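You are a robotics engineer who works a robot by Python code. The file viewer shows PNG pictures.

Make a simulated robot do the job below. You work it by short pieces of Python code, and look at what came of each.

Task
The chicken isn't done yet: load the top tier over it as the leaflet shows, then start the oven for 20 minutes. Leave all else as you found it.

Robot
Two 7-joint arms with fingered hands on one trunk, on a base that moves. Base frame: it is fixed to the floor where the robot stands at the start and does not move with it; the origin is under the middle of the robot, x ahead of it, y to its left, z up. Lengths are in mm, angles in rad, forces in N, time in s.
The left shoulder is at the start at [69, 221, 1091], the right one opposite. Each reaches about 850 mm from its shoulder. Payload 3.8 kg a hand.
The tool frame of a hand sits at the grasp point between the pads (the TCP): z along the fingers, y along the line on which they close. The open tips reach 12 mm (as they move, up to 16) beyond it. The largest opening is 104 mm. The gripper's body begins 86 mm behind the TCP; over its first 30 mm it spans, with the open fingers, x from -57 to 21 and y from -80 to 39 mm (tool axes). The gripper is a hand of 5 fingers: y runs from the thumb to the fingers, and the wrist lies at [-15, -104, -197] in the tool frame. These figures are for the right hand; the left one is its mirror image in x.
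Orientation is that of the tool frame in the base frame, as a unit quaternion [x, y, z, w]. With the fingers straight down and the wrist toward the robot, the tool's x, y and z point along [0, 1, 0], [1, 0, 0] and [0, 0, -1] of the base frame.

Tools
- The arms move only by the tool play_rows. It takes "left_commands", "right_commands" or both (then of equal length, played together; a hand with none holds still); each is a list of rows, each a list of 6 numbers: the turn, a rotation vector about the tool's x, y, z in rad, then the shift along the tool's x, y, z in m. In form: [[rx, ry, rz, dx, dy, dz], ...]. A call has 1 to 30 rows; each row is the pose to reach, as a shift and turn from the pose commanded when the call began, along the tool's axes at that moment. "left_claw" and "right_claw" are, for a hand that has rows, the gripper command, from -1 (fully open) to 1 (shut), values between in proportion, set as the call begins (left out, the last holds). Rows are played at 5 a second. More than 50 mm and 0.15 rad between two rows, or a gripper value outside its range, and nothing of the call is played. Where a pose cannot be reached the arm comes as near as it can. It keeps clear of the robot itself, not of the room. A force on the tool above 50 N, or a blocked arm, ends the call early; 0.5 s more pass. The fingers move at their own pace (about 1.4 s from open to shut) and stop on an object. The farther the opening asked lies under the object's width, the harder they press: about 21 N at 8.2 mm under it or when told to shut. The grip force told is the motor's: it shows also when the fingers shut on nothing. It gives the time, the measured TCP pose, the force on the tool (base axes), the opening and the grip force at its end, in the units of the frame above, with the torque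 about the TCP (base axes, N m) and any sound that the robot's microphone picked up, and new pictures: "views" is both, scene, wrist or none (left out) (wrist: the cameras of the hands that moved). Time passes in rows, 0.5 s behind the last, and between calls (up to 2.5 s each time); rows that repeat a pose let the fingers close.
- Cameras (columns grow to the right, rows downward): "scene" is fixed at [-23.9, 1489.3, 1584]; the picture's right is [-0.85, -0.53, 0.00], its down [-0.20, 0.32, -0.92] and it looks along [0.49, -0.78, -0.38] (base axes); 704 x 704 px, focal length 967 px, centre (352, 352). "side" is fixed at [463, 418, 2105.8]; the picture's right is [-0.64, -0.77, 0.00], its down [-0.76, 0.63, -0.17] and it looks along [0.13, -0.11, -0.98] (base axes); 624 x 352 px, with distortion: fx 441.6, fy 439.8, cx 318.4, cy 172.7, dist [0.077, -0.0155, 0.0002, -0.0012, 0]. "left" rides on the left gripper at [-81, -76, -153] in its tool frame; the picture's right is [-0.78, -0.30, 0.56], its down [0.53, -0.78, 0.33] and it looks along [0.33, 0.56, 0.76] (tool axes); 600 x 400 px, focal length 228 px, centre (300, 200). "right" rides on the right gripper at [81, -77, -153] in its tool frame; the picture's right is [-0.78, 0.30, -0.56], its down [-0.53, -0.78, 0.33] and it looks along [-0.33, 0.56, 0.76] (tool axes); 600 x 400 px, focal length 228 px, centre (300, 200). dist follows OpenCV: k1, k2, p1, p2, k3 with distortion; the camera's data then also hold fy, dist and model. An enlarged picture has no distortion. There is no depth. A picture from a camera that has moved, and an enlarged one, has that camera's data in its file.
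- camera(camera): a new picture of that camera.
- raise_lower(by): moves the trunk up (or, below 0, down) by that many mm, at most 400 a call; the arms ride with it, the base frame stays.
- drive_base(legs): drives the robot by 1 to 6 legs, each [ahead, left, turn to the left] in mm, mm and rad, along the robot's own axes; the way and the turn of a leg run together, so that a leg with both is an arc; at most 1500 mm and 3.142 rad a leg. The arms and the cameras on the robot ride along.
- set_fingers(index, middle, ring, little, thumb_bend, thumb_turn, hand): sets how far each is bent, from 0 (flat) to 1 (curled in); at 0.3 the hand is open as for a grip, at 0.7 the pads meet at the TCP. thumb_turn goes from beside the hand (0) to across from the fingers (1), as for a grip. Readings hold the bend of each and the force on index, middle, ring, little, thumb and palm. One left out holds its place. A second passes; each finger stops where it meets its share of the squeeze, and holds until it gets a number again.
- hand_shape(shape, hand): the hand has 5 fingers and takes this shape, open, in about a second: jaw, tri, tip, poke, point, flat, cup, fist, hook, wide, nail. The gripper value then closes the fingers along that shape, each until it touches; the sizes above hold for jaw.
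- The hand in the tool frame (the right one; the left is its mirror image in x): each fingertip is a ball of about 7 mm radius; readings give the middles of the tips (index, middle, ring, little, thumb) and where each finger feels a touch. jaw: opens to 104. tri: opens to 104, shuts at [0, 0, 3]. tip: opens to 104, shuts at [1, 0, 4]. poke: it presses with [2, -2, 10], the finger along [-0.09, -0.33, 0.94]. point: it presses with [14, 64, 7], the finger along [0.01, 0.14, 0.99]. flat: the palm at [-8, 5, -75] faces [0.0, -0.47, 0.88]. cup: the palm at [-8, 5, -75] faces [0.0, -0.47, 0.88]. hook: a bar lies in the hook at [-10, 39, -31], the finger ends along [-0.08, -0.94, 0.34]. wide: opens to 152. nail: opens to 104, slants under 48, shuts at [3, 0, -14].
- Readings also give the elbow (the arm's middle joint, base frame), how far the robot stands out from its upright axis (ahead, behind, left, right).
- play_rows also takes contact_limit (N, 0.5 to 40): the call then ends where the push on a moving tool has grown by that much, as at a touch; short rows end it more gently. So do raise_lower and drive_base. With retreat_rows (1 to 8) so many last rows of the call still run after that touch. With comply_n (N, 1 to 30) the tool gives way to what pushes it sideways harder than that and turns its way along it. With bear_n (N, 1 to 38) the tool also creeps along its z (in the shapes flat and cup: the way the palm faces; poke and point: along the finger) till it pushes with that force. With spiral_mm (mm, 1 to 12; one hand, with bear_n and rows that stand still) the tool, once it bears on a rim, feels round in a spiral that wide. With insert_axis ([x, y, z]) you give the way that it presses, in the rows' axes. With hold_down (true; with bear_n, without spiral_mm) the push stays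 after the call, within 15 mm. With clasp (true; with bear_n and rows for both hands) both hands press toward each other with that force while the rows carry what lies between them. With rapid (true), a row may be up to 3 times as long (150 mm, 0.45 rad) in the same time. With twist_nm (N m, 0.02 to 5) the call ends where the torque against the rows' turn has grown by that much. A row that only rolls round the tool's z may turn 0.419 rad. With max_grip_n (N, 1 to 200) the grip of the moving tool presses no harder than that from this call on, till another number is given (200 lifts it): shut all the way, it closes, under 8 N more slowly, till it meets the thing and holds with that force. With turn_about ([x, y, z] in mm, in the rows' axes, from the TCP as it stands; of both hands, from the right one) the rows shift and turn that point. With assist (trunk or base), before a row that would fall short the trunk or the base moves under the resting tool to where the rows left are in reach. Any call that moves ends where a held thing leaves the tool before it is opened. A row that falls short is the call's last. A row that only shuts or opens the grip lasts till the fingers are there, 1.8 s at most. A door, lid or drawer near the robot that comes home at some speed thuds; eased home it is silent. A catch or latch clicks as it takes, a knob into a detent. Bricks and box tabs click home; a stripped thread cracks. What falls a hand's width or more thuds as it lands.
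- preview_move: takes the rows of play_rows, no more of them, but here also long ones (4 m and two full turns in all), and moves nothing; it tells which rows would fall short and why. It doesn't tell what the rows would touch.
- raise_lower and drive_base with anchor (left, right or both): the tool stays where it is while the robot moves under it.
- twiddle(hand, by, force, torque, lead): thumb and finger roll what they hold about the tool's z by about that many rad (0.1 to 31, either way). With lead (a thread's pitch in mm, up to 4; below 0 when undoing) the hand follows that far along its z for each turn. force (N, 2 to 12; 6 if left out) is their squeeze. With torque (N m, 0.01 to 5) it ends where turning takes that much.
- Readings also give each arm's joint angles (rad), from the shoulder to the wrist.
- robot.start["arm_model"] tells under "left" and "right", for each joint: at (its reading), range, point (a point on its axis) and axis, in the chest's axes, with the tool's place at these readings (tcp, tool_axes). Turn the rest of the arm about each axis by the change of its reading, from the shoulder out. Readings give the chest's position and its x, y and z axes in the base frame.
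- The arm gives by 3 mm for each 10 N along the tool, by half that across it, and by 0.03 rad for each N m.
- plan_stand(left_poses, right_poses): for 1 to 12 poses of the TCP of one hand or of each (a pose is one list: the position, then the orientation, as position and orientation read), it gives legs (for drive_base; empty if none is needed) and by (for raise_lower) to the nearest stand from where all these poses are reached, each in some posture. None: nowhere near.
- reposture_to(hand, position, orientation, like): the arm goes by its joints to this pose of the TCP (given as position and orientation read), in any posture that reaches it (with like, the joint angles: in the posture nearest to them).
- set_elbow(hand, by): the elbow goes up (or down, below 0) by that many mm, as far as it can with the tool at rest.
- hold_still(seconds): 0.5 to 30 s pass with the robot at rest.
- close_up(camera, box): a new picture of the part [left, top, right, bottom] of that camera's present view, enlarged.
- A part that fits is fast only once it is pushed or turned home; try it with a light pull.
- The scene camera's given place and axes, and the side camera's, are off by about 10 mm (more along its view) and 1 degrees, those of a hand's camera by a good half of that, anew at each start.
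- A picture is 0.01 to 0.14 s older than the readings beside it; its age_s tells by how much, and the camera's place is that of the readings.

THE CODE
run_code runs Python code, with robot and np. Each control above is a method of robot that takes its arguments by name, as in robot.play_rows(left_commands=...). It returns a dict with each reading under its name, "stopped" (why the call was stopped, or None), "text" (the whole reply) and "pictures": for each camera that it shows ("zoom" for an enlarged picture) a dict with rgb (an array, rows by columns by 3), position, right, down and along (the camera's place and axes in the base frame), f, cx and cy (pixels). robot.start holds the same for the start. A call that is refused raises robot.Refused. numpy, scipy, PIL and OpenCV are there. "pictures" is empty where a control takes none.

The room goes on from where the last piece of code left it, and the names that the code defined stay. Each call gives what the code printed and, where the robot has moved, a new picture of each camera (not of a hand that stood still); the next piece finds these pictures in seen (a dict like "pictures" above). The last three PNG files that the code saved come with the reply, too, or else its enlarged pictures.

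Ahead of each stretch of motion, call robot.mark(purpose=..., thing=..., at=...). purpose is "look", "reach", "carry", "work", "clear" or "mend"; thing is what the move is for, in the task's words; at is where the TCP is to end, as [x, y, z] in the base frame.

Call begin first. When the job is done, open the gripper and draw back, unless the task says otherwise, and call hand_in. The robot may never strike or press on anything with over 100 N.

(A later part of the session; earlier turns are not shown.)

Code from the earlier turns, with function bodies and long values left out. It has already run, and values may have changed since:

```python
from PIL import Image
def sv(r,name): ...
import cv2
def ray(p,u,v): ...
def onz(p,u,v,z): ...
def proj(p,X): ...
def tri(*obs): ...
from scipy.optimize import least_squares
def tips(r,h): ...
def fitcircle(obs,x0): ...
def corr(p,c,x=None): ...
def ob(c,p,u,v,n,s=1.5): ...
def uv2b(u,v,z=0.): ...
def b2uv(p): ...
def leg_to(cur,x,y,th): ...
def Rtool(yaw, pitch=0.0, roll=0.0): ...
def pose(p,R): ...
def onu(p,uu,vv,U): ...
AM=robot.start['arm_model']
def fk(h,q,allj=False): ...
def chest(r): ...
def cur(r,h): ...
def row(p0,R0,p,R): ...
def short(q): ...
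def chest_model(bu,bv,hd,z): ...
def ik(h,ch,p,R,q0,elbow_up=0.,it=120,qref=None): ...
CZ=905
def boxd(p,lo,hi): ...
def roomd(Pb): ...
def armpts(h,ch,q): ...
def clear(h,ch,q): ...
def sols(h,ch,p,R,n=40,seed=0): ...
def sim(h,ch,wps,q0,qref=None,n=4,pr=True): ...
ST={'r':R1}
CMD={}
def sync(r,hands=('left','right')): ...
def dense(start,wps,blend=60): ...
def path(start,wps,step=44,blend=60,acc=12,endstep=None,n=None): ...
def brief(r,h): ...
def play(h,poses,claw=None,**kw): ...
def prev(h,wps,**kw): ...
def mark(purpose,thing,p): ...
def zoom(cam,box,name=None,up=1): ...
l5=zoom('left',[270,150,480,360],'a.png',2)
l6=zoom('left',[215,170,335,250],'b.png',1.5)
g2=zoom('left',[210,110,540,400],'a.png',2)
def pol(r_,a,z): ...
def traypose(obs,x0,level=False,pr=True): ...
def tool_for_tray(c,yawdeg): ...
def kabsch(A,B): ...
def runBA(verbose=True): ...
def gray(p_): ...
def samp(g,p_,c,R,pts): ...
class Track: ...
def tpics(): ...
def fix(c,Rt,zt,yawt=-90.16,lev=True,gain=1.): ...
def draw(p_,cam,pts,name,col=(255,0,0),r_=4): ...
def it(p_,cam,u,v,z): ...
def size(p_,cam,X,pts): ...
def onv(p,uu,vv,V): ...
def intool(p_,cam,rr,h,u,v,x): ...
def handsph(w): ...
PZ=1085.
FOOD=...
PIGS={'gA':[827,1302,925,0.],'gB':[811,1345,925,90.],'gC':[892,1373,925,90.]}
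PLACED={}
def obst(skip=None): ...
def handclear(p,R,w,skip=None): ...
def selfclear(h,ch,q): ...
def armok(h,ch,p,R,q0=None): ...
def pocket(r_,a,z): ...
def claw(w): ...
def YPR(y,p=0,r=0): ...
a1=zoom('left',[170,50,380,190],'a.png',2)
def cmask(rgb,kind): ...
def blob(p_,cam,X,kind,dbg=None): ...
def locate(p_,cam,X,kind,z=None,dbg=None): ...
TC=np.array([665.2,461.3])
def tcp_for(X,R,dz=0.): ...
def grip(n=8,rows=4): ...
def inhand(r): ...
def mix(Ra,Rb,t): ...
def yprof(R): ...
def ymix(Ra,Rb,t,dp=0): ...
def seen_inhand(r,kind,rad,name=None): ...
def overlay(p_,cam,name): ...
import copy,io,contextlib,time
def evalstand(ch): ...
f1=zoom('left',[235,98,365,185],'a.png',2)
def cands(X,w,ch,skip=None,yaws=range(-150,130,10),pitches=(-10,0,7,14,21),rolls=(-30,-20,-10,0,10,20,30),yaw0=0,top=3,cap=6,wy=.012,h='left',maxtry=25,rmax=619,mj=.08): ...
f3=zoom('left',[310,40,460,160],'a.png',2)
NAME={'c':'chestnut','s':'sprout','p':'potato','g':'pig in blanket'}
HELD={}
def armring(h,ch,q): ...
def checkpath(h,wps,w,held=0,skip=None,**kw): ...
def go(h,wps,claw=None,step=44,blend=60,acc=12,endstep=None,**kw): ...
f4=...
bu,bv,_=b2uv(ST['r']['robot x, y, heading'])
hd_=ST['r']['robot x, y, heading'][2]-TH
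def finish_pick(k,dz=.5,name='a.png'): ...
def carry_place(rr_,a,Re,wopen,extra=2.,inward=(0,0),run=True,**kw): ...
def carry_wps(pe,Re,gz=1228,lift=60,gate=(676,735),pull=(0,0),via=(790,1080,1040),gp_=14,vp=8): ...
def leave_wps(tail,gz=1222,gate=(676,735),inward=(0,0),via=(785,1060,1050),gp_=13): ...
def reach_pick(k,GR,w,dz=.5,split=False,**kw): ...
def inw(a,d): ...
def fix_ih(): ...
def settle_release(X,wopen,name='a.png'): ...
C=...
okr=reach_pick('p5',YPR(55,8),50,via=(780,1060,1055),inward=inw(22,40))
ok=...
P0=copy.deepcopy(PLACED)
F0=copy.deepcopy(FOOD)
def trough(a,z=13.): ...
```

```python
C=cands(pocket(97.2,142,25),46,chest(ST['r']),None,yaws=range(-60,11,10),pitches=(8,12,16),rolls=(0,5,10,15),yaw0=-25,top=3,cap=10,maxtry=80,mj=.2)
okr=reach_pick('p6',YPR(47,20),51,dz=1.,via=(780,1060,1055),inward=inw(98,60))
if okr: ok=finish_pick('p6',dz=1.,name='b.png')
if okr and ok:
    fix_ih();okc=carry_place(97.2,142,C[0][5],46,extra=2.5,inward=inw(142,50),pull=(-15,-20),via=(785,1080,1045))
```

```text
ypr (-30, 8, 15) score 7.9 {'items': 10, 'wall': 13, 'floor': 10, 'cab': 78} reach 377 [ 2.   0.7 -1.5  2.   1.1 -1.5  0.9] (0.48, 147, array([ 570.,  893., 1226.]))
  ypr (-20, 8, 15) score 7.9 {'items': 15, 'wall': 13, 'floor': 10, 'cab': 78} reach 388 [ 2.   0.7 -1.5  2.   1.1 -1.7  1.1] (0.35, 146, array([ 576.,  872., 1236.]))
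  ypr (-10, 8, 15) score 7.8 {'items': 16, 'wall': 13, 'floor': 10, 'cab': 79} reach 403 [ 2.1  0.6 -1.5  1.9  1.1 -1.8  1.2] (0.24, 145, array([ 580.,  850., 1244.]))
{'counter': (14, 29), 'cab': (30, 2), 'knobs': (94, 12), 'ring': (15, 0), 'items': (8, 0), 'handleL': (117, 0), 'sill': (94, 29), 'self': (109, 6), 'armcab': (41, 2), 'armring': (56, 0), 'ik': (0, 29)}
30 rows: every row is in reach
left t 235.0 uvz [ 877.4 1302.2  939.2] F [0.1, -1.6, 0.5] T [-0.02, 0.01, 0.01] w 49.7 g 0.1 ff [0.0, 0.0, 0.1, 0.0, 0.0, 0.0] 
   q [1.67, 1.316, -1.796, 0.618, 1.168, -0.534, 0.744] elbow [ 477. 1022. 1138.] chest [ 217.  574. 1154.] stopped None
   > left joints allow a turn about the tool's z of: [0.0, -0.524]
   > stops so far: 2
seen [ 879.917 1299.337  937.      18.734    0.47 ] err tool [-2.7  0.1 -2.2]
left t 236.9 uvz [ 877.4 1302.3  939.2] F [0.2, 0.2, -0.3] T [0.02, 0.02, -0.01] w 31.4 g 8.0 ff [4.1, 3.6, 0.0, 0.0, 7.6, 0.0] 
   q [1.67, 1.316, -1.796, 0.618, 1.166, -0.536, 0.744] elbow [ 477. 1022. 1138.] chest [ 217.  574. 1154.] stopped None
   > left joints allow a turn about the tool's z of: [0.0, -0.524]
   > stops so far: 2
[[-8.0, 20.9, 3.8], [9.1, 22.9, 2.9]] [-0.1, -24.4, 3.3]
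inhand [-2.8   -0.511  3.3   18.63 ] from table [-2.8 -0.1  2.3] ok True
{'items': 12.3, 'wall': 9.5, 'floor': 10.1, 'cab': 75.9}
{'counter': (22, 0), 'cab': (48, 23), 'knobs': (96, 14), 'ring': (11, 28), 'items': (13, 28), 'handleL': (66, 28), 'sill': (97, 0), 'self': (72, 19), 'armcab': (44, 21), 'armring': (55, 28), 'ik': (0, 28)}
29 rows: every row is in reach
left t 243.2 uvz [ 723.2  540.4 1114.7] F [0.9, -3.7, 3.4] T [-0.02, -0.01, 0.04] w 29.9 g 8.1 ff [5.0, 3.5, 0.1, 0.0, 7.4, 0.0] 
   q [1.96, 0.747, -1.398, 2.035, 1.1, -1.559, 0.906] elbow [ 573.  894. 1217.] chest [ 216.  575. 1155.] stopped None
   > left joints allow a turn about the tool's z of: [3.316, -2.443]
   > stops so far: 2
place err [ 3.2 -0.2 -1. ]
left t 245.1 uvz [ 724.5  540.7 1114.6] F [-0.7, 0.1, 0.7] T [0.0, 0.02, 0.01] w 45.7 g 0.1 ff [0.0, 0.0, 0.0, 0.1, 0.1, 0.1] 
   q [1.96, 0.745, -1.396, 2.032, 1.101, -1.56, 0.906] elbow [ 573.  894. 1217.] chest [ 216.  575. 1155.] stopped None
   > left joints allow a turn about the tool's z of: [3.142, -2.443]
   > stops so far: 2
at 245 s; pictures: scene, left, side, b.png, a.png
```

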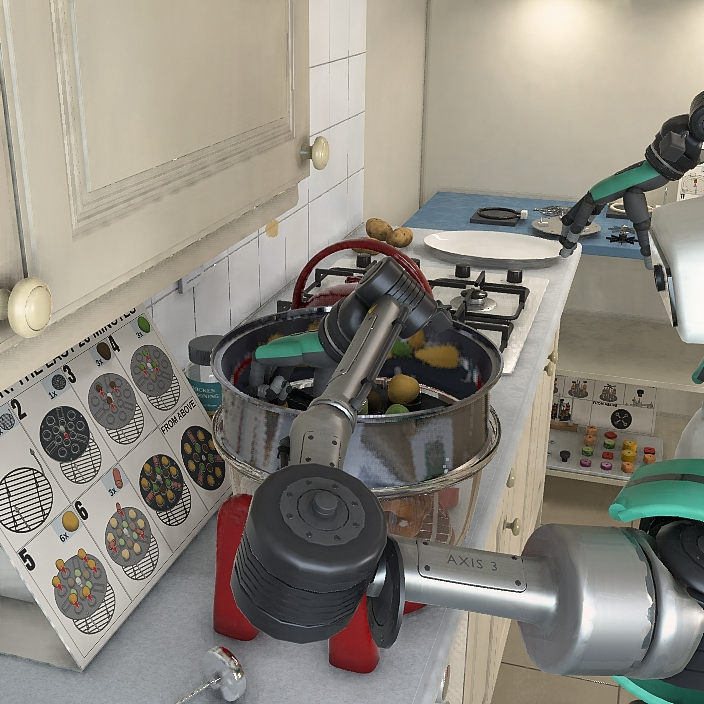

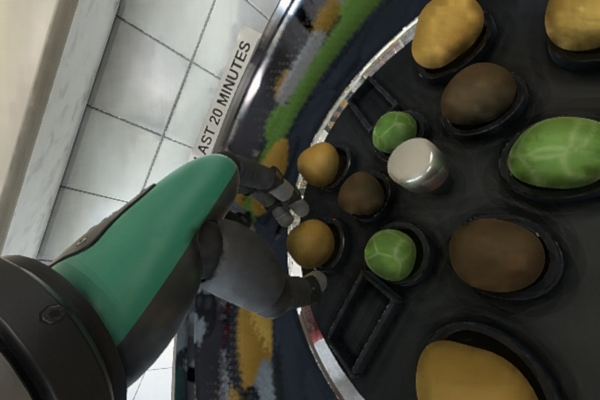

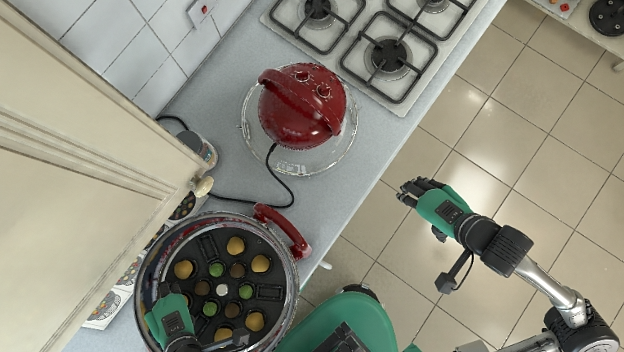

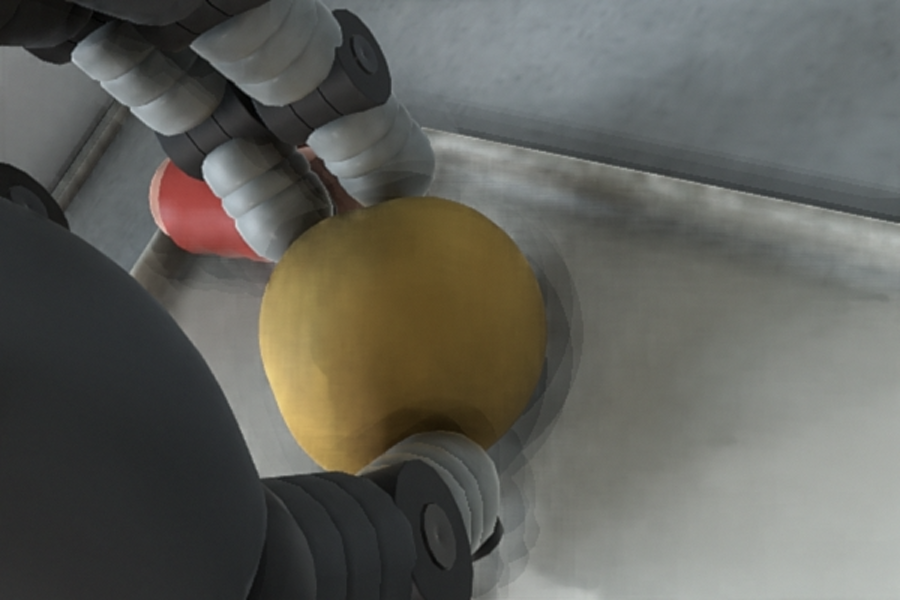

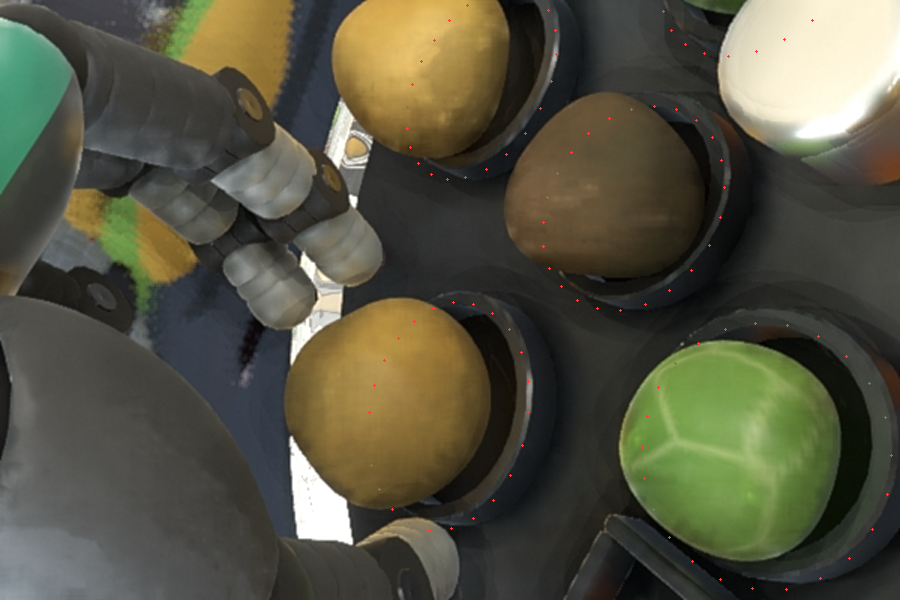

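```python
G2=corr(g2,'left');L5=corr(l5,'left');Q=[]
for a,b in zip([(720,409),(917,507),(870,595),(681,486)],[(663,451),(964,588),(917,736),(620,563)]):
    X_,e=tri((L5,*a),(G2,*b));Q.append(b2uv(X_));print(b2uv(X_).round(1),e.round(1))
Q=np.array(Q);print([np.linalg.norm(Q[i]-Q[(i+1)%4]).round(1) for i in range(4)])
Image.fromarray(cv2.resize(g2['rgb'][420:760,590:1000],None,fx=2.5,fy=2.5,interpolation=cv2.INTER_CUBIC)).save('a.png')
tz=zoom('side',[215,262,319,321],'b.png',2)
for nm,o in dict(Cn=[(f4,812,450),(f3,606,238),(f1,535,168)],Cf=[(f4,603,415),(f3,378,300),(f1,395,215)],Bn=[(f3,615,660),(f1,527,484),(a1,398,322)],Bf=[(f3,362,675),(f1,378,510),(a1,333,318)],An=[(f3,770,668),(f1,613,482),(l6,424,424)],Af=[(f3,805,435),(f1,640,318),(l6,432,278)]).items():
    X_,e=tri(*[(corr(p_,'left'),u,v) for p_,u,v in o]);print(nm,b2uv(X_).round(1),e.round(1))
print(size(f3,'left',uv2b(808.5,1345,926),[(470,607),(470,728),(600,600),(600,715)]))
```

```text
[ 747.7 1068.2  919.2] [0.2 0.2]
[ 718.7 1017.3  925.2] [0.1 0.1]
[ 694.5 1031.7  928.1] [0.1 0.1]
[ 722.1 1080.5  928.6] [0.3 0.3]
[np.float64(58.9), np.float64(28.3), np.float64(56.1), np.float64(30.0)]
Cn [ 895.7 1342.3  927.3] [0.3 0.2 0.5]
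Cf [ 887.9 1382.2  931.3] [0.7 0.8 0.9]
Bn [ 809.1 1322.   926.1] [0.5 1.  0.6]
Bf [ 806.7 1365.   928.1] [0.2 0.3 0.1]
An [ 805.5 1297.4  927. ] [0.6 0.6 0.3]
Af [ 844.8 1299.1  929.1] [1.2 0.4 0.8]
[10.4, 9.8, 22.2, 22.1]
at 245 s; pictures: a.png, b.png
```

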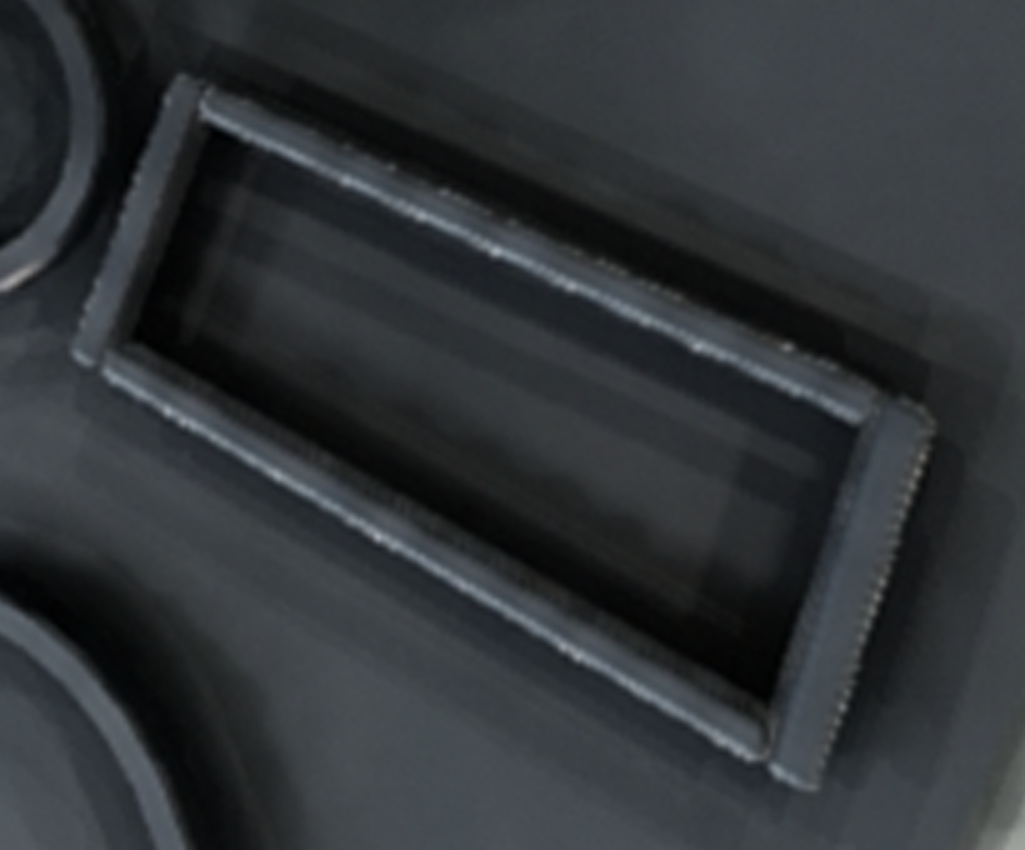

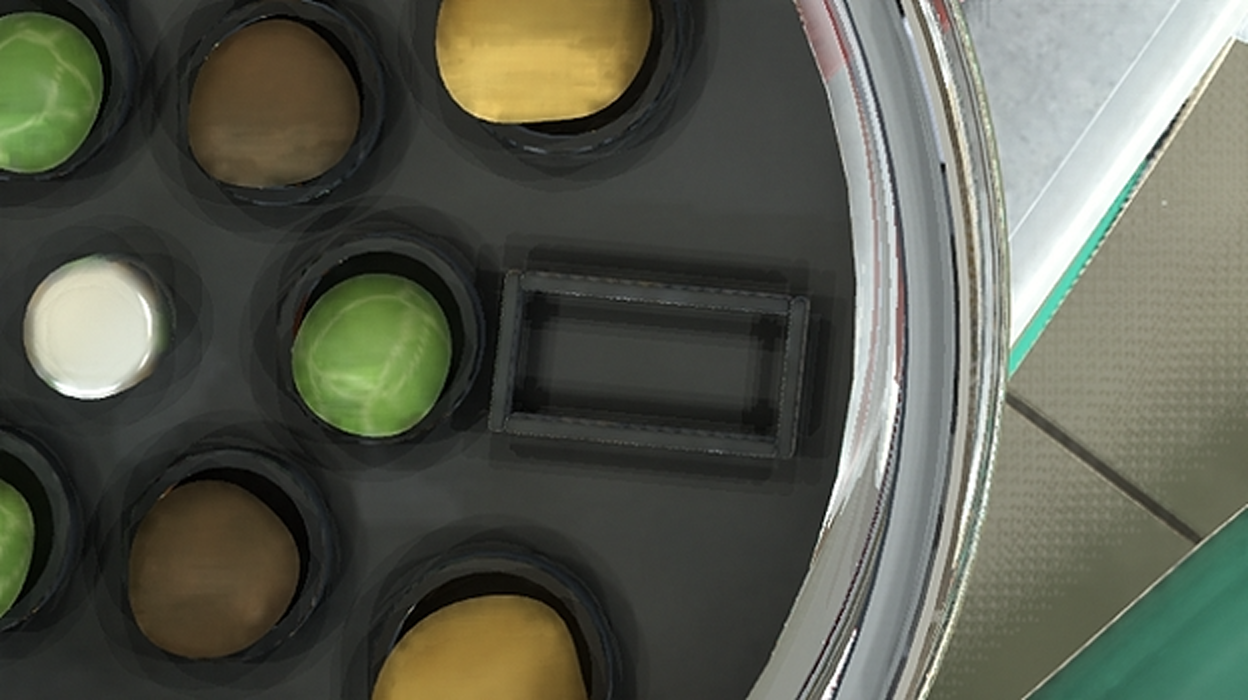

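```python
cs_=zoom('scene',[230,110,350,230],'a.png');cd_=zoom('side',[150,130,254,210],'b.png',1.5)
cl_=zoom('left',[0,0,270,240],'c.png',1.5)
```

```text
at 245 s; pictures: a.png, b.png, c.png
```

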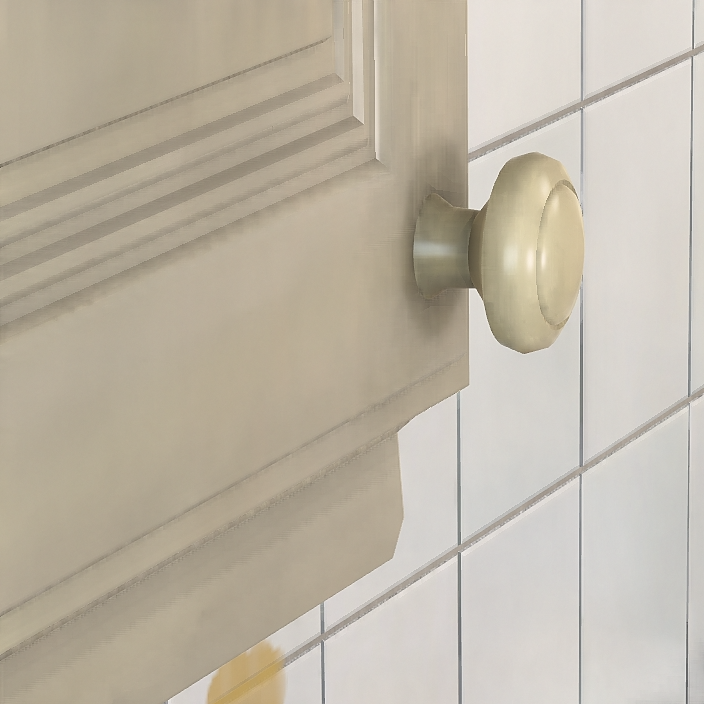

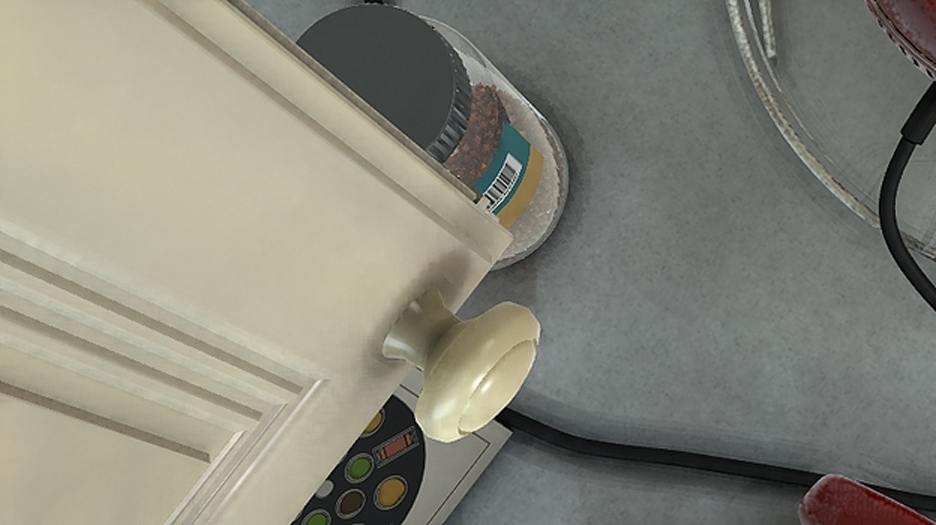

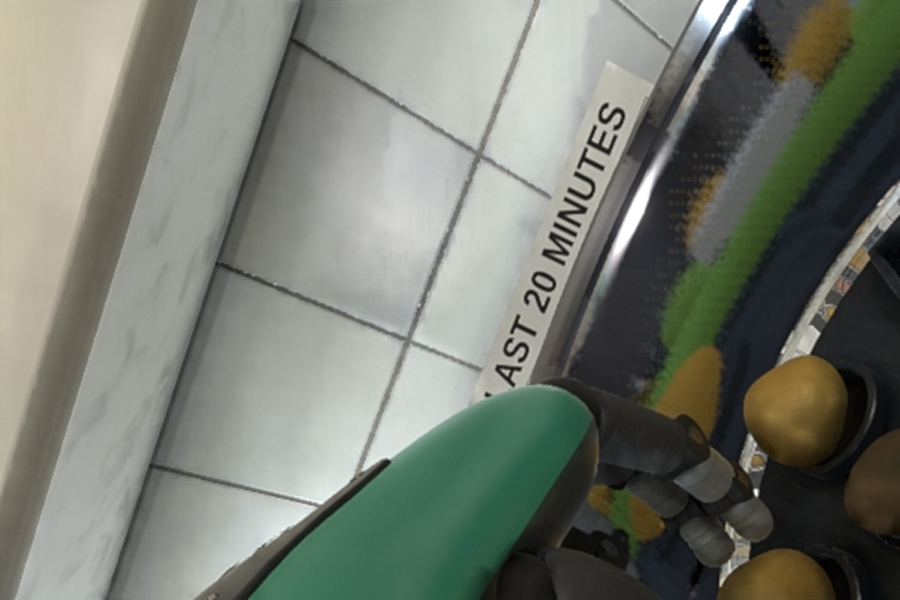

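```python
CS,CD=corr(cs_,'scene'),corr(cd_,'side')
for nm,a,b in(('corner',(468,386),(513,237)),('knobface',(565,254),(499,384)),('mould',(377,160),(329,380))):
    X_,e=tri((CS,*a),(CD,*b));print(nm,b2uv(X_).round(1),e.round(1))
print(onu(CS,393,558,812),onu(CS,170,700,812),onu(CS,393,558,820),onu(CS,170,700,820))
CL=corr(cl_,'left');print([onu(CL,*uv,U).round() for U in(812,820) for uv in((180,0),(0,510))])
def cabd(X): return np.minimum(boxd(X,[792,272,1335],[1200,1500,2200]),boxd(X,[810,268,1300],[1200,1500,1340]))
def roomd(Pb):
    p=b2uv(Pb);d={}
    d['counter']=np.minimum(boxd(p,[520,-2000,0],[1200,1500,CZ]),boxd(p,[-2000,866,0],[1200,1500,CZ]))
    d['cab']=cabd(p)
    d['knobs']=np.minimum(np.linalg.norm(p-[771,300,1375],axis=-1),np.linalg.norm(p-[773,900,1375],axis=-1))-19
    rr=np.hypot(p[...,0]-TC[0],p[...,1]-TC[1])
    d['ring']=np.hypot(np.maximum(np.abs(rr-160)-7,0),np.maximum(p[...,2]-1181,0))
    return d
SZ=916.5
def handclear(p,R,w,skip=None):
    H=handsph(w);X=b2uv(p+H[:,:3]@R.T);r_=H[:,3].copy();O=obst(skip);d={}
    d['items']=(np.linalg.norm(X[:,None]-O[None,:,:3],axis=2)-r_[:,None]-O[None,:,3]).min()
    rd=roomd(p+H[:,:3]@R.T)
    if b2uv(p)[1]<700:
        d['wall']=(rd['ring']-r_).min()-2;d['floor']=(X[:,2]-r_).min()-1096+3
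    else:
        d['floor']=(X[:,2]-r_).min()-SZ+2
        e=np.minimum(np.minimum(np.abs(X[:,0]-616),np.abs(X[:,0]-910)),np.minimum(np.abs(X[:,1]-938),np.abs(X[:,1]-1387)))
        d['rim']=(np.hypot(e,np.maximum(X[:,2]-925,0))-r_-1).min()+2
    d['cab']=(np.minimum(rd['cab'],rd['knobs'])-r_).min()-6
    return d
ch=chest(ST['r'])
for y,pi_,ro in((60,0,0),(60,-8,0),(52,0,0),(60,0,-10),(60,0,10)):
    R=YPR(y,pi_,ro);p=tcp_for(trough(60,20.5),R);print((y,pi_,ro),{k:round(float(v),1) for k,v in handclear(p,R,27).items()})
    for q in sorted([q for q in sols('left',ch,p,R,n=40) if q[5]<0 and q[0]>1],key=lambda q:q[0])[::2]: print('    ',q.round(2),clear('left',ch,q),selfclear('left',ch,q))
```

```text
corner [ 789.7  264.4 1336.9] [0.1 0.1]
knobface [ 756.9  297.2 1373.5] [0.5 0.5]
mould [ 788.   321.1 1394.5] [1.2 1.2]
[ 812.     252.986 1294.483] [ 812.     385.562 1294.876] [ 820.     231.233 1288.991] [ 820.     366.256 1289.391]
[array([ 812.,  455., 1295.]), array([ 812.,  598., 1299.]), array([ 820.,  454., 1297.]), array([ 820.,  602., 1301.])]
(60, 0, 0) {'items': 1.9, 'wall': 24.1, 'floor': 4.7, 'cab': 12.1}
(60, -8, 0) {'items': -2.2, 'wall': 20.0, 'floor': 1.9, 'cab': -1.5}
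(52, 0, 0) {'items': 4.0, 'wall': 20.4, 'floor': 4.7, 'cab': 22.0}
     [ 2.12 -0.18 -1.74  0.8   1.44 -1.99  1.98] ({'counter': 193, 'cab': 26, 'knobs': 57, 'ring': 23}, array([ 542.,  636., 1258.])) 69
(60, 0, -10) {'items': -0.4, 'wall': 30.0, 'floor': 3.2, 'cab': 23.1}
     [ 2.11 -0.1  -1.7   0.98  1.39 -1.99  2.28] ({'counter': 192, 'cab': 27, 'knobs': 54, 'ring': 31}, array([ 552.,  656., 1259.])) 81
     [ 2.11 -0.1  -1.7   0.98  1.4  -1.99  2.28] ({'counter': 192, 'cab': 27, 'knobs': 54, 'ring': 32}, array([ 552.,  656., 1259.])) 81
(60, 0, 10) {'items': 3.0, 'wall': 10.0, 'floor': 3.3, 'cab': 15.7}
at 245 s; pictures: none, as the robot has not moved
```

```python
PIGS.update({'gA':[825.5,1298.5,927,2.],'gB':[808,1343.5,927,93.],'gC':[892,1362,929,101.]})
def bestarm(ch,p,R):
    best=None
    for qr in ([1.9,.5,-1.4,1.8,1.2,-1.5,1.2],[2.4,.5,-1.9,1.8,1.5,-1.5,1.5],[1.7,1.5,-1.7,.7,1.3,-.7,.3]):
        q,e,a=ik('left',ch,p,R,qr,it=40,qref=qr)
        if e<.5 and a<.005:
            lo,hi=np.array(AM['left']['range']).T;m=np.minimum(q-lo,hi-q).min()
            if best is None or m>best[0]: best=(round(float(m),2),q.round(2),selfclear('left',ch,q),clear('left',ch,q)[0]['cab'],round(armring('left',ch,q)))
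    return best
ch=chest(ST['r'])
print('trough180')
for ro in(6,10,14,18):
  for pi_ in(0,6,12):
    for sh in(0,4):
        R=YPR(.3,pi_,ro);p=tcp_for(pocket(99.7-sh,180,21.5+pi_*.2),R);d=handclear(p,R,27)
        if min(d.values())>1: print(ro,pi_,sh,{k:round(float(v),1) for k,v in d.items()},bestarm(ch,p,R))
print('pick B')
for z in(1157,1110):
  ch2=chest_model(bu,bv,hd_,z);sh_=ch2[0]+ch2[1]@np.array([39.7,221,0])
  for y in(3,10,17,25):
    for ro in(10,15,20):
        for pi_ in(5,10,15,20):
            R=YPR(y,pi_,ro);p=tcp_for([808,1341,929.5],R);L_=np.linalg.norm(p+R@np.array([15,-104,-197])-sh_)
            if L_<617: print(z,(y,pi_,ro),round(L_),{k:round(float(v),1) for k,v in handclear(p,R,32,'gB').items()});break
```

```text
trough180
6 0 0 {'items': 1.2, 'wall': 3.7, 'floor': 4.9, 'cab': 132.7} (0.44, array([ 2.49,  0.65, -1.87,  2.06,  1.55, -1.57,  1.54]), 107, 143, 80)
6 6 0 {'items': 3.8, 'wall': 4.5, 'floor': 5.6, 'cab': 137.3} (0.39, array([ 2.51,  0.64, -1.88,  2.13,  1.47, -1.57,  1.62]), 93, 150, 69)
6 6 4 {'items': 2.2, 'wall': 8.5, 'floor': 5.6, 'cab': 137.3} (0.4, array([ 2.51,  0.63, -1.88,  2.12,  1.47, -1.57,  1.62]), 92, 150, 69)
6 12 0 {'items': 6.6, 'wall': 4.8, 'floor': 4.6, 'cab': 143.1} (0.32, array([ 2.53,  0.63, -1.9 ,  2.2 ,  1.38, -1.58,  1.7 ]), 78, 154, 56)
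6 12 4 {'items': 5.2, 'wall': 7.7, 'floor': 4.6, 'cab': 143.1} (0.33, array([ 2.53,  0.62, -1.9 ,  2.19,  1.38, -1.58,  1.7 ]), 79, 154, 56)
10 6 0 {'items': 3.3, 'wall': 8.2, 'floor': 5.5, 'cab': 136.4} (0.4, array([ 2.52,  0.59, -1.89,  2.09,  1.48, -1.61,  1.59]), 90, 150, 68)
10 6 4 {'items': 1.7, 'wall': 12.2, 'floor': 5.5, 'cab': 136.4} (0.4, array([ 2.52,  0.57, -1.89,  2.08,  1.49, -1.61,  1.6 ]), 90, 150, 68)
10 12 0 {'items': 6.1, 'wall': 8.5, 'floor': 4.6, 'cab': 142.4} (0.35, array([ 2.54,  0.58, -1.91,  2.16,  1.4 , -1.62,  1.68]), 78, 153, 55)
10 12 4 {'items': 4.6, 'wall': 12.5, 'floor': 4.6, 'cab': 142.4} (0.36, array([ 2.54,  0.56, -1.91,  2.15,  1.4 , -1.62,  1.68]), 77, 153, 55)
14 6 0 {'items': 2.9, 'wall': 12.0, 'floor': 5.5, 'cab': 135.7} (0.36, array([ 2.52,  0.53, -1.9 ,  2.06,  1.5 , -1.65,  1.57]), 89, 150, 67)
14 6 4 {'items': 1.3, 'wall': 16.0, 'floor': 5.5, 'cab': 135.7} (0.36, array([ 2.52,  0.52, -1.9 ,  2.05,  1.5 , -1.65,  1.57]), 89, 150, 67)
14 12 0 {'items': 5.5, 'wall': 12.3, 'floor': 4.6, 'cab': 141.9} (0.35, array([ 2.55,  0.52, -1.92,  2.12,  1.42, -1.66,  1.65]), 76, 153, 53)
14 12 4 {'items': 4.1, 'wall': 16.3, 'floor': 4.6, 'cab': 141.9} (0.35, array([ 2.54,  0.51, -1.92,  2.11,  1.42, -1.66,  1.66]), 76, 153, 53)
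18 6 0 {'items': 2.4, 'wall': 16.0, 'floor': 5.5, 'cab': 135.2} (0.32, array([ 2.53,  0.48, -1.92,  2.02,  1.51, -1.69,  1.54]), 89, 150, 65)
18 12 0 {'items': 5.0, 'wall': 16.2, 'floor': 4.6, 'cab': 141.5} (0.31, array([ 2.55,  0.47, -1.93,  2.09,  1.44, -1.7 ,  1.63]), 76, 153, 50)
18 12 4 {'items': 3.6, 'wall': 20.2, 'floor': 4.6, 'cab': 141.5} (0.31, array([ 2.55,  0.45, -1.93,  2.07,  1.44, -1.7 ,  1.63]), 77, 153, 50)
pick B
1157 (3, 15, 20) 612 {'items': 18.6, 'floor': 2.0, 'rim': 32.6, 'cab': 204.2}
1157 (10, 20, 10) 616 {'items': 22.2, 'floor': 0.1, 'rim': 30.2, 'cab': 217.8}
1157 (10, 15, 15) 613 {'items': 22.0, 'floor': 2.0, 'rim': 29.8, 'cab': 198.3}
1157 (10, 10, 20) 612 {'items': 21.4, 'floor': 4.0, 'rim': 29.5, 'cab': 180.9}
1157 (17, 15, 10) 614 {'items': 24.8, 'floor': 2.0, 'rim': 27.2, 'cab': 194.5}
1157 (17, 10, 15) 616 {'items': 24.7, 'floor': 4.0, 'rim': 26.8, 'cab': 175.1}
1157 (17, 10, 20) 607 {'items': 24.3, 'floor': 4.0, 'rim': 27.2, 'cab': 175.5}
1157 (25, 15, 10) 605 {'items': 22.3, 'floor': 2.0, 'rim': 24.9, 'cab': 188.9}
1157 (25, 10, 15) 611 {'items': 21.7, 'floor': 4.0, 'rim': 24.4, 'cab': 169.1}
1157 (25, 10, 20) 605 {'items': 20.8, 'floor': 4.0, 'rim': 24.9, 'cab': 168.8}
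1110 (3, 15, 15) 616 {'items': 18.9, 'floor': 2.0, 'rim': 32.2, 'cab': 202.1}
1110 (3, 10, 20) 612 {'items': 17.9, 'floor': 4.0, 'rim': 32.0, 'cab': 185.6}
1110 (10, 20, 10) 608 {'items': 22.2, 'floor': 0.1, 'rim': 30.2, 'cab': 217.8}
1110 (10, 10, 15) 616 {'items': 21.7, 'floor': 4.0, 'rim': 29.1, 'cab': 179.6}
1110 (10, 5, 20) 616 {'items': 21.0, 'floor': 6.0, 'rim': 28.9, 'cab': 163.4}
1110 (17, 15, 10) 607 {'items': 24.8, 'floor': 2.0, 'rim': 27.2, 'cab': 194.5}
1110 (17, 10, 15) 608 {'items': 24.7, 'floor': 4.0, 'rim': 26.8, 'cab': 175.1}
1110 (17, 5, 20) 612 {'items': 24.6, 'floor': 6.0, 'rim': 26.5, 'cab': 158.5}
1110 (25, 10, 10) 610 {'items': 22.6, 'floor': 4.0, 'rim': 24.0, 'cab': 170.9}
1110 (25, 10, 15) 603 {'items': 21.7, 'floor': 4.0, 'rim': 24.4, 'cab': 169.1}
1110 (25, 5, 20) 610 {'items': 21.2, 'floor': 6.0, 'rim': 24.0, 'cab': 152.5}
at 245 s; pictures: none, as the robot has not moved
```

```python
def sausage_pts(c,d):
    d=np.array(d,float);d/=np.linalg.norm(d);a=np.cross(d,[0,0,1.]);a/=np.linalg.norm(a);b=np.cross(d,a)
    return np.array([c+d*s+r_*(a*np.cos(t)+b*np.sin(t)) for s,r_ in((-22.3,6),(-19.5,9.2),(-14,10.3),(14,10.3),(19.5,9.2),(22.3,6)) for t in np.linspace(0,2*np.pi,24,endpoint=False)])
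def dirv(az,el=0): return uv2b(np.cos(np.radians(az))*np.cos(np.radians(el)),np.sin(np.radians(az))*np.cos(np.radians(el)),np.sin(np.radians(el)))
def hull(q,c,d): return cv2.convexHull(proj(q,sausage_pts(c,d)).astype(np.float32))
def gcontour(p_,cam,c,d):
    q=corr(p_,cam);m=cmask(p_['rgb'],'g').astype(np.uint8);roi=np.zeros_like(m);H_=hull(q,c,d);cv2.fillConvexPoly(roi,H_.astype(np.int32),1)
    k=int(7*q['f']/np.linalg.norm(c-q['position']))|1;m&=cv2.dilate(roi,cv2.getStructuringElement(cv2.MORPH_ELLIPSE,(2*k+1,2*k+1)))
    m=cv2.morphologyEx(cv2.morphologyEx(m,cv2.MORPH_CLOSE,np.ones((11,11))),cv2.MORPH_OPEN,np.ones((5,5)))
    n,lab,st,cen=cv2.connectedComponentsWithStats(m);kk=1+np.argmax(st[1:,4])
    cs=max(cv2.findContours((lab==kk).astype(np.uint8),cv2.RETR_EXTERNAL,cv2.CHAIN_APPROX_NONE)[0],key=len)[:,0]
    return q,cs[::max(1,len(cs)//160)].astype(float)
def fitpig(views,X0,zsig=.7,elsig=1.5,el0=0,name=None):
    x0=np.array(list(X0[:4])+[el0],float);V=[(p_,)+gcontour(p_,cam,uv2b(*x0[:3]),dirv(x0[3],el0)) for p_,cam in views]
    def res(x):
        out=[]
        for p_,q,cs in V:
            H_=hull(q,uv2b(*x[:3]),dirv(x[3],x[4]));mm=np.linalg.norm(uv2b(*x[:3])-q['position'])/q['f']
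            e=np.array([-cv2.pointPolygonTest(H_,(float(u),float(v)),True) for u,v in cs])*mm
            out+=list(np.where(e>0,e,-.6*np.tanh(-e/.6))*.6)
        return out+[(x[2]-x0[2])/zsig,(x[4]-el0)/elsig]
    s=least_squares(res,x0,diff_step=None,x_scale=[1,1,1,3,3],jac=lambda x:np.array([(np.array(res(x+d))-np.array(res(x-d)))/(2*d.sum()) for d in np.diag([.2,.2,.2,.6,.6])]).T,loss='soft_l1',max_nfev=30)
    x=s.x;ims=[]
    for p_,q,cs in V:
        im=p_['rgb'].copy();cv2.polylines(im,[hull(q,uv2b(*x[:3]),dirv(x[3],x[4])).astype(np.int32)],True,(0,255,255),1)
        for u,v in cs: cv2.circle(im,(int(u),int(v)),1,(255,0,255),-1)
        ims.append(im)
    if name: Image.fromarray(ims[0]).save(name)
    return x
GR=YPR(8,13,18);gp=tcp_for([808,1342,930],GR);up=(np.array([0,0,1.])-GR[:,2]);up/=np.linalg.norm(up)
W=leave_wps([(gp+up*85,GR,45),(gp+up*30,GR)],inward=inw(142,50),via=(785,1060,1055))
if checkpath('left',W,46,skip='gB'):
    mark('reach','pig in blanket',gp)
    r=go('left',W);p,R=cur(r,'left');err=W[-1][0]-p;print('err',b2uv(err).round(1))
    pz=zoom('left',[240,160,450,300],None,2)
    for k in('gB','gA'): print(k,fitpig([(pz,'left'),(f3,'left')],PIGS[k],zsig=3,name='a.png' if k=='gB' else 'b.png'))
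    tr2=zoom('side',[135,215,310,352],'c.png',2)
```

```text
{'counter': (41, 26), 'cab': (66, 2), 'knobs': (98, 11), 'ring': (15, 0), 'items': (3, 0), 'handleL': (70, 0), 'sill': (67, 26), 'self': (83, 5), 'armcab': (61, 3), 'armring': (60, 0), 'ik': (0, 26)}
27 rows: every row is in reach
left t 250.9 uvz [ 801.1 1337.2  961.2] F [0.2, -0.2, 0.0] T [-0.01, 0.0, -0.02] w 45.7 g 0.1 ff [0.1, 0.0, 0.0, 0.0, 0.1, 0.0] 
   q [1.728, 1.541, -1.7, 0.654, 1.908, -0.609, -0.71] elbow [ 420. 1053. 1148.] chest [ 216.  575. 1154.] stopped None
   > left joints allow a turn about the tool's z of: [0.0, 0.0]
   > stops so far: 2
err [ 3.7 -1.5  1.5]
gB [ 802.558 1335.611  936.229   97.162    6.759]
gA [ 825.973 1299.233  926.501    2.445    1.88 ]
at 251 s; pictures: scene, left, side, a.png, b.png, c.png
```

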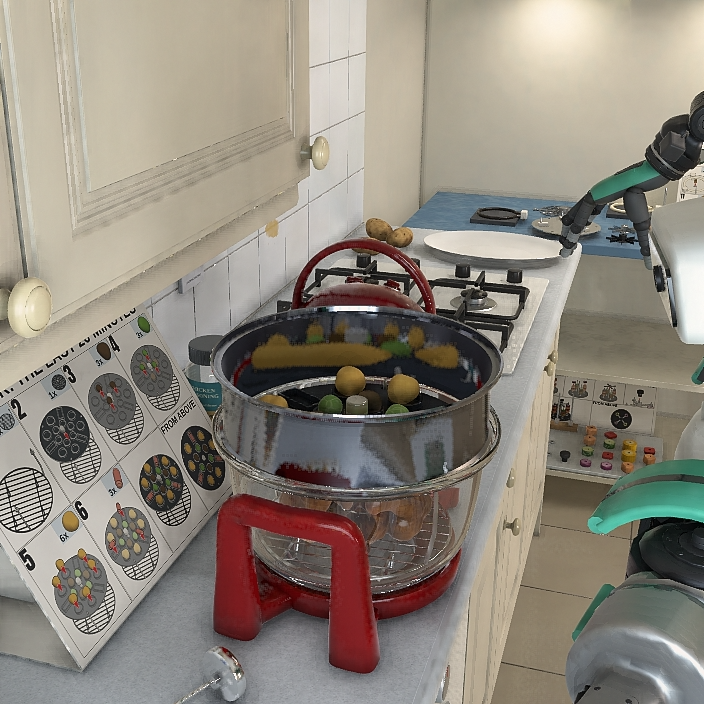

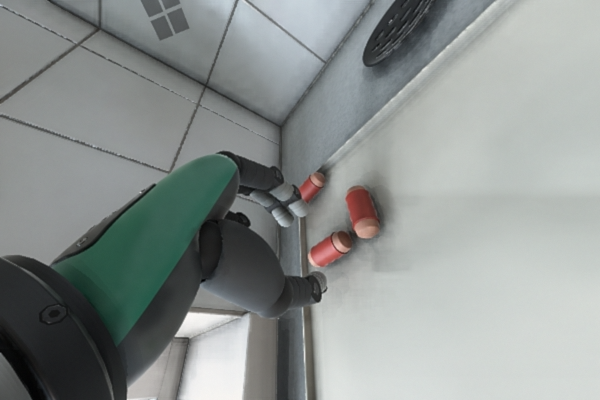

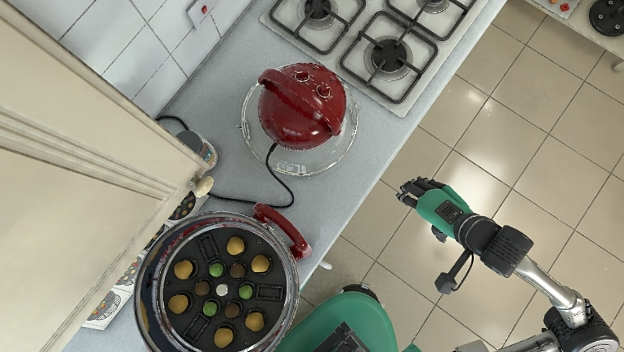

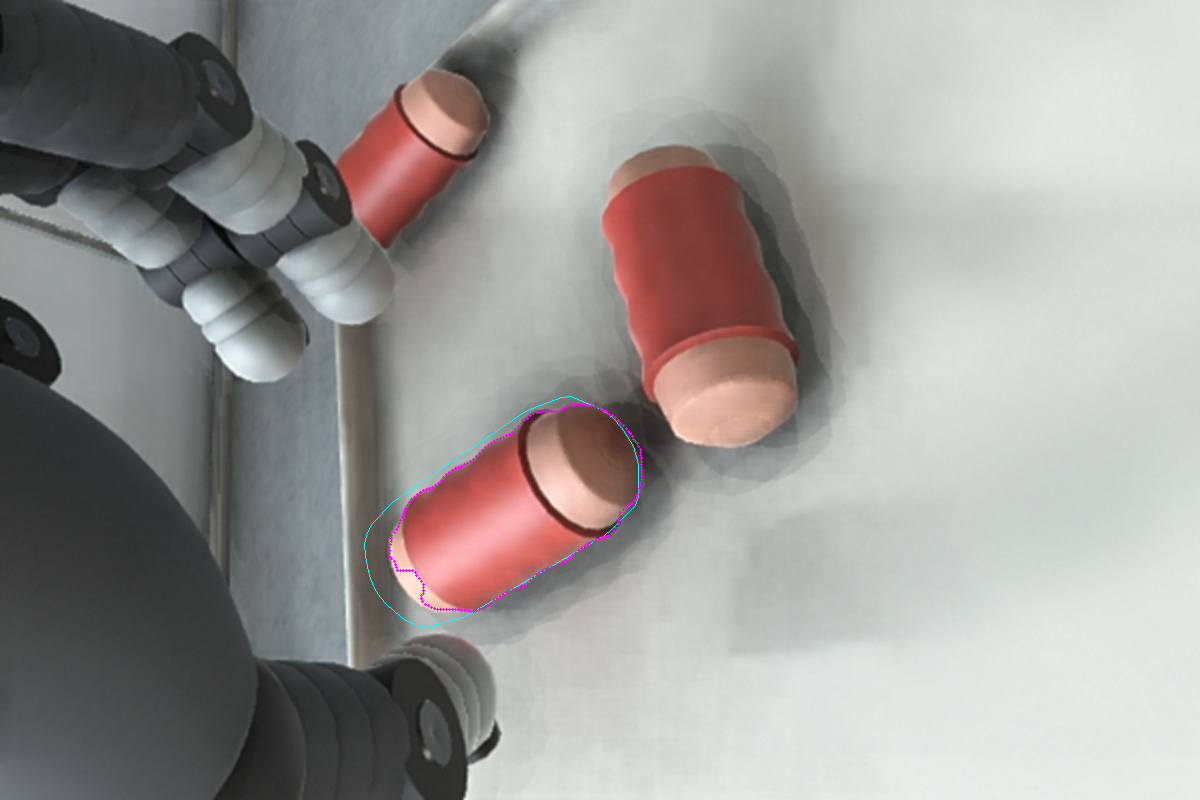

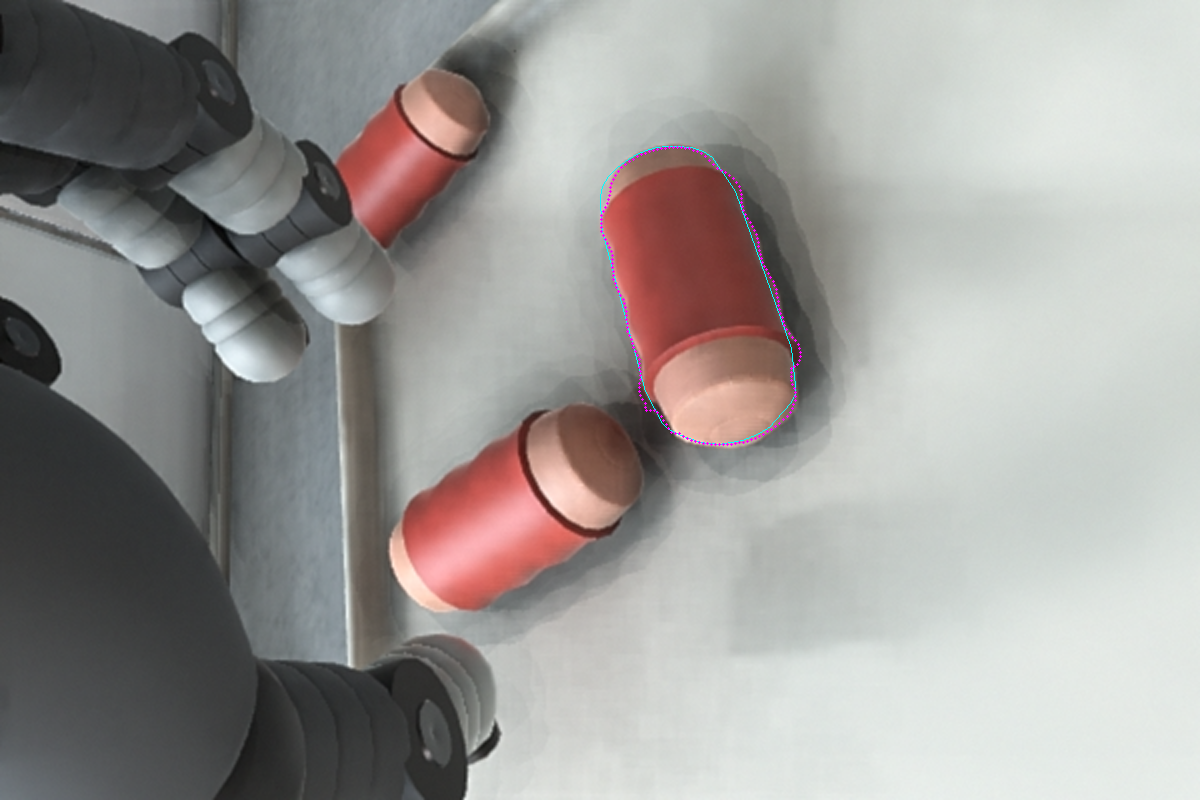

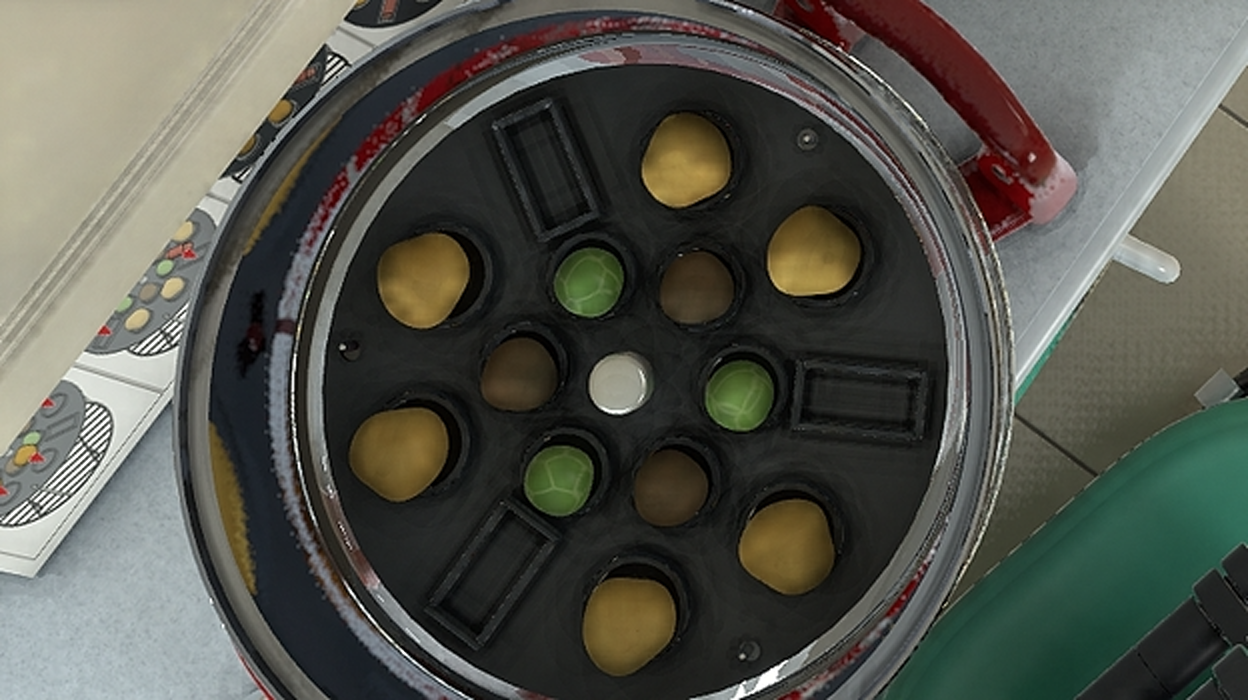

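```python
xB=fitpig([(pz,'left')],PIGS['gB'],zsig=.15,elsig=.3,name='a.png');print(xB)
print([it(pz,'left',*uv,927) for uv in((600,460),(430,560))])
for k,v in PLACED.items():
    x=locate(tr2,'side',v,k[0]);print(k,None if x is None else ((x[:2]-v[:2]).round(1),x[3:].round(1)))
sz=zoom('scene',[240,340,450,430],'b.png',1.5)
for k in('p4','p1'):
    b1=blob(sz,'scene',PLACED[k],'p');b2=blob(tr2,'side',PLACED[k],'p');A=np.zeros((3,3));bb=np.zeros(3)
    for b in(b1,b2): M=np.eye(3)-np.outer(b[1],b[1]);A+=M;bb+=M@b[0]
    print(k,b2uv(np.linalg.solve(A,bb))-PLACED[k][:3])
```

```text
[ 807.886 1341.746  927.019   93.241    0.054]
[array([ 808., 1322.,  927.]), array([ 807., 1363.,  927.])]
c1 (array([0.2, 1.6]), array([16. ,  0.6]))
c2 (array([-0.5,  0.3]), array([15.5,  0.8]))
c3 (array([-2. ,  1.4]), array([15.9,  0.7]))
s1 (array([-1.3,  0.8]), array([16.6,  0.9]))
s3 (array([-3.1,  1.2]), array([16. ,  0.5]))
s2 (array([-1.1,  1.4]), array([16.4,  0.7]))
p3 (array([-1.5,  1.6]), array([20.5,  0.9]))
p2 (array([-1.4,  0.8]), array([20.7,  0.9]))
p1 (array([2.5, 0.7]), array([20.7,  0.9]))
p4 (array([-1.2,  0.7]), array([20.6,  0.9]))
p5 (array([0.3, 2.2]), array([21.2,  1.1]))
p6 (array([0.5, 1.8]), array([21. ,  1.5]))
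p4 [-1.702  0.338  3.782]
p1 [ 3.271  1.156 -3.857]
at 251 s; pictures: a.png, b.png
```

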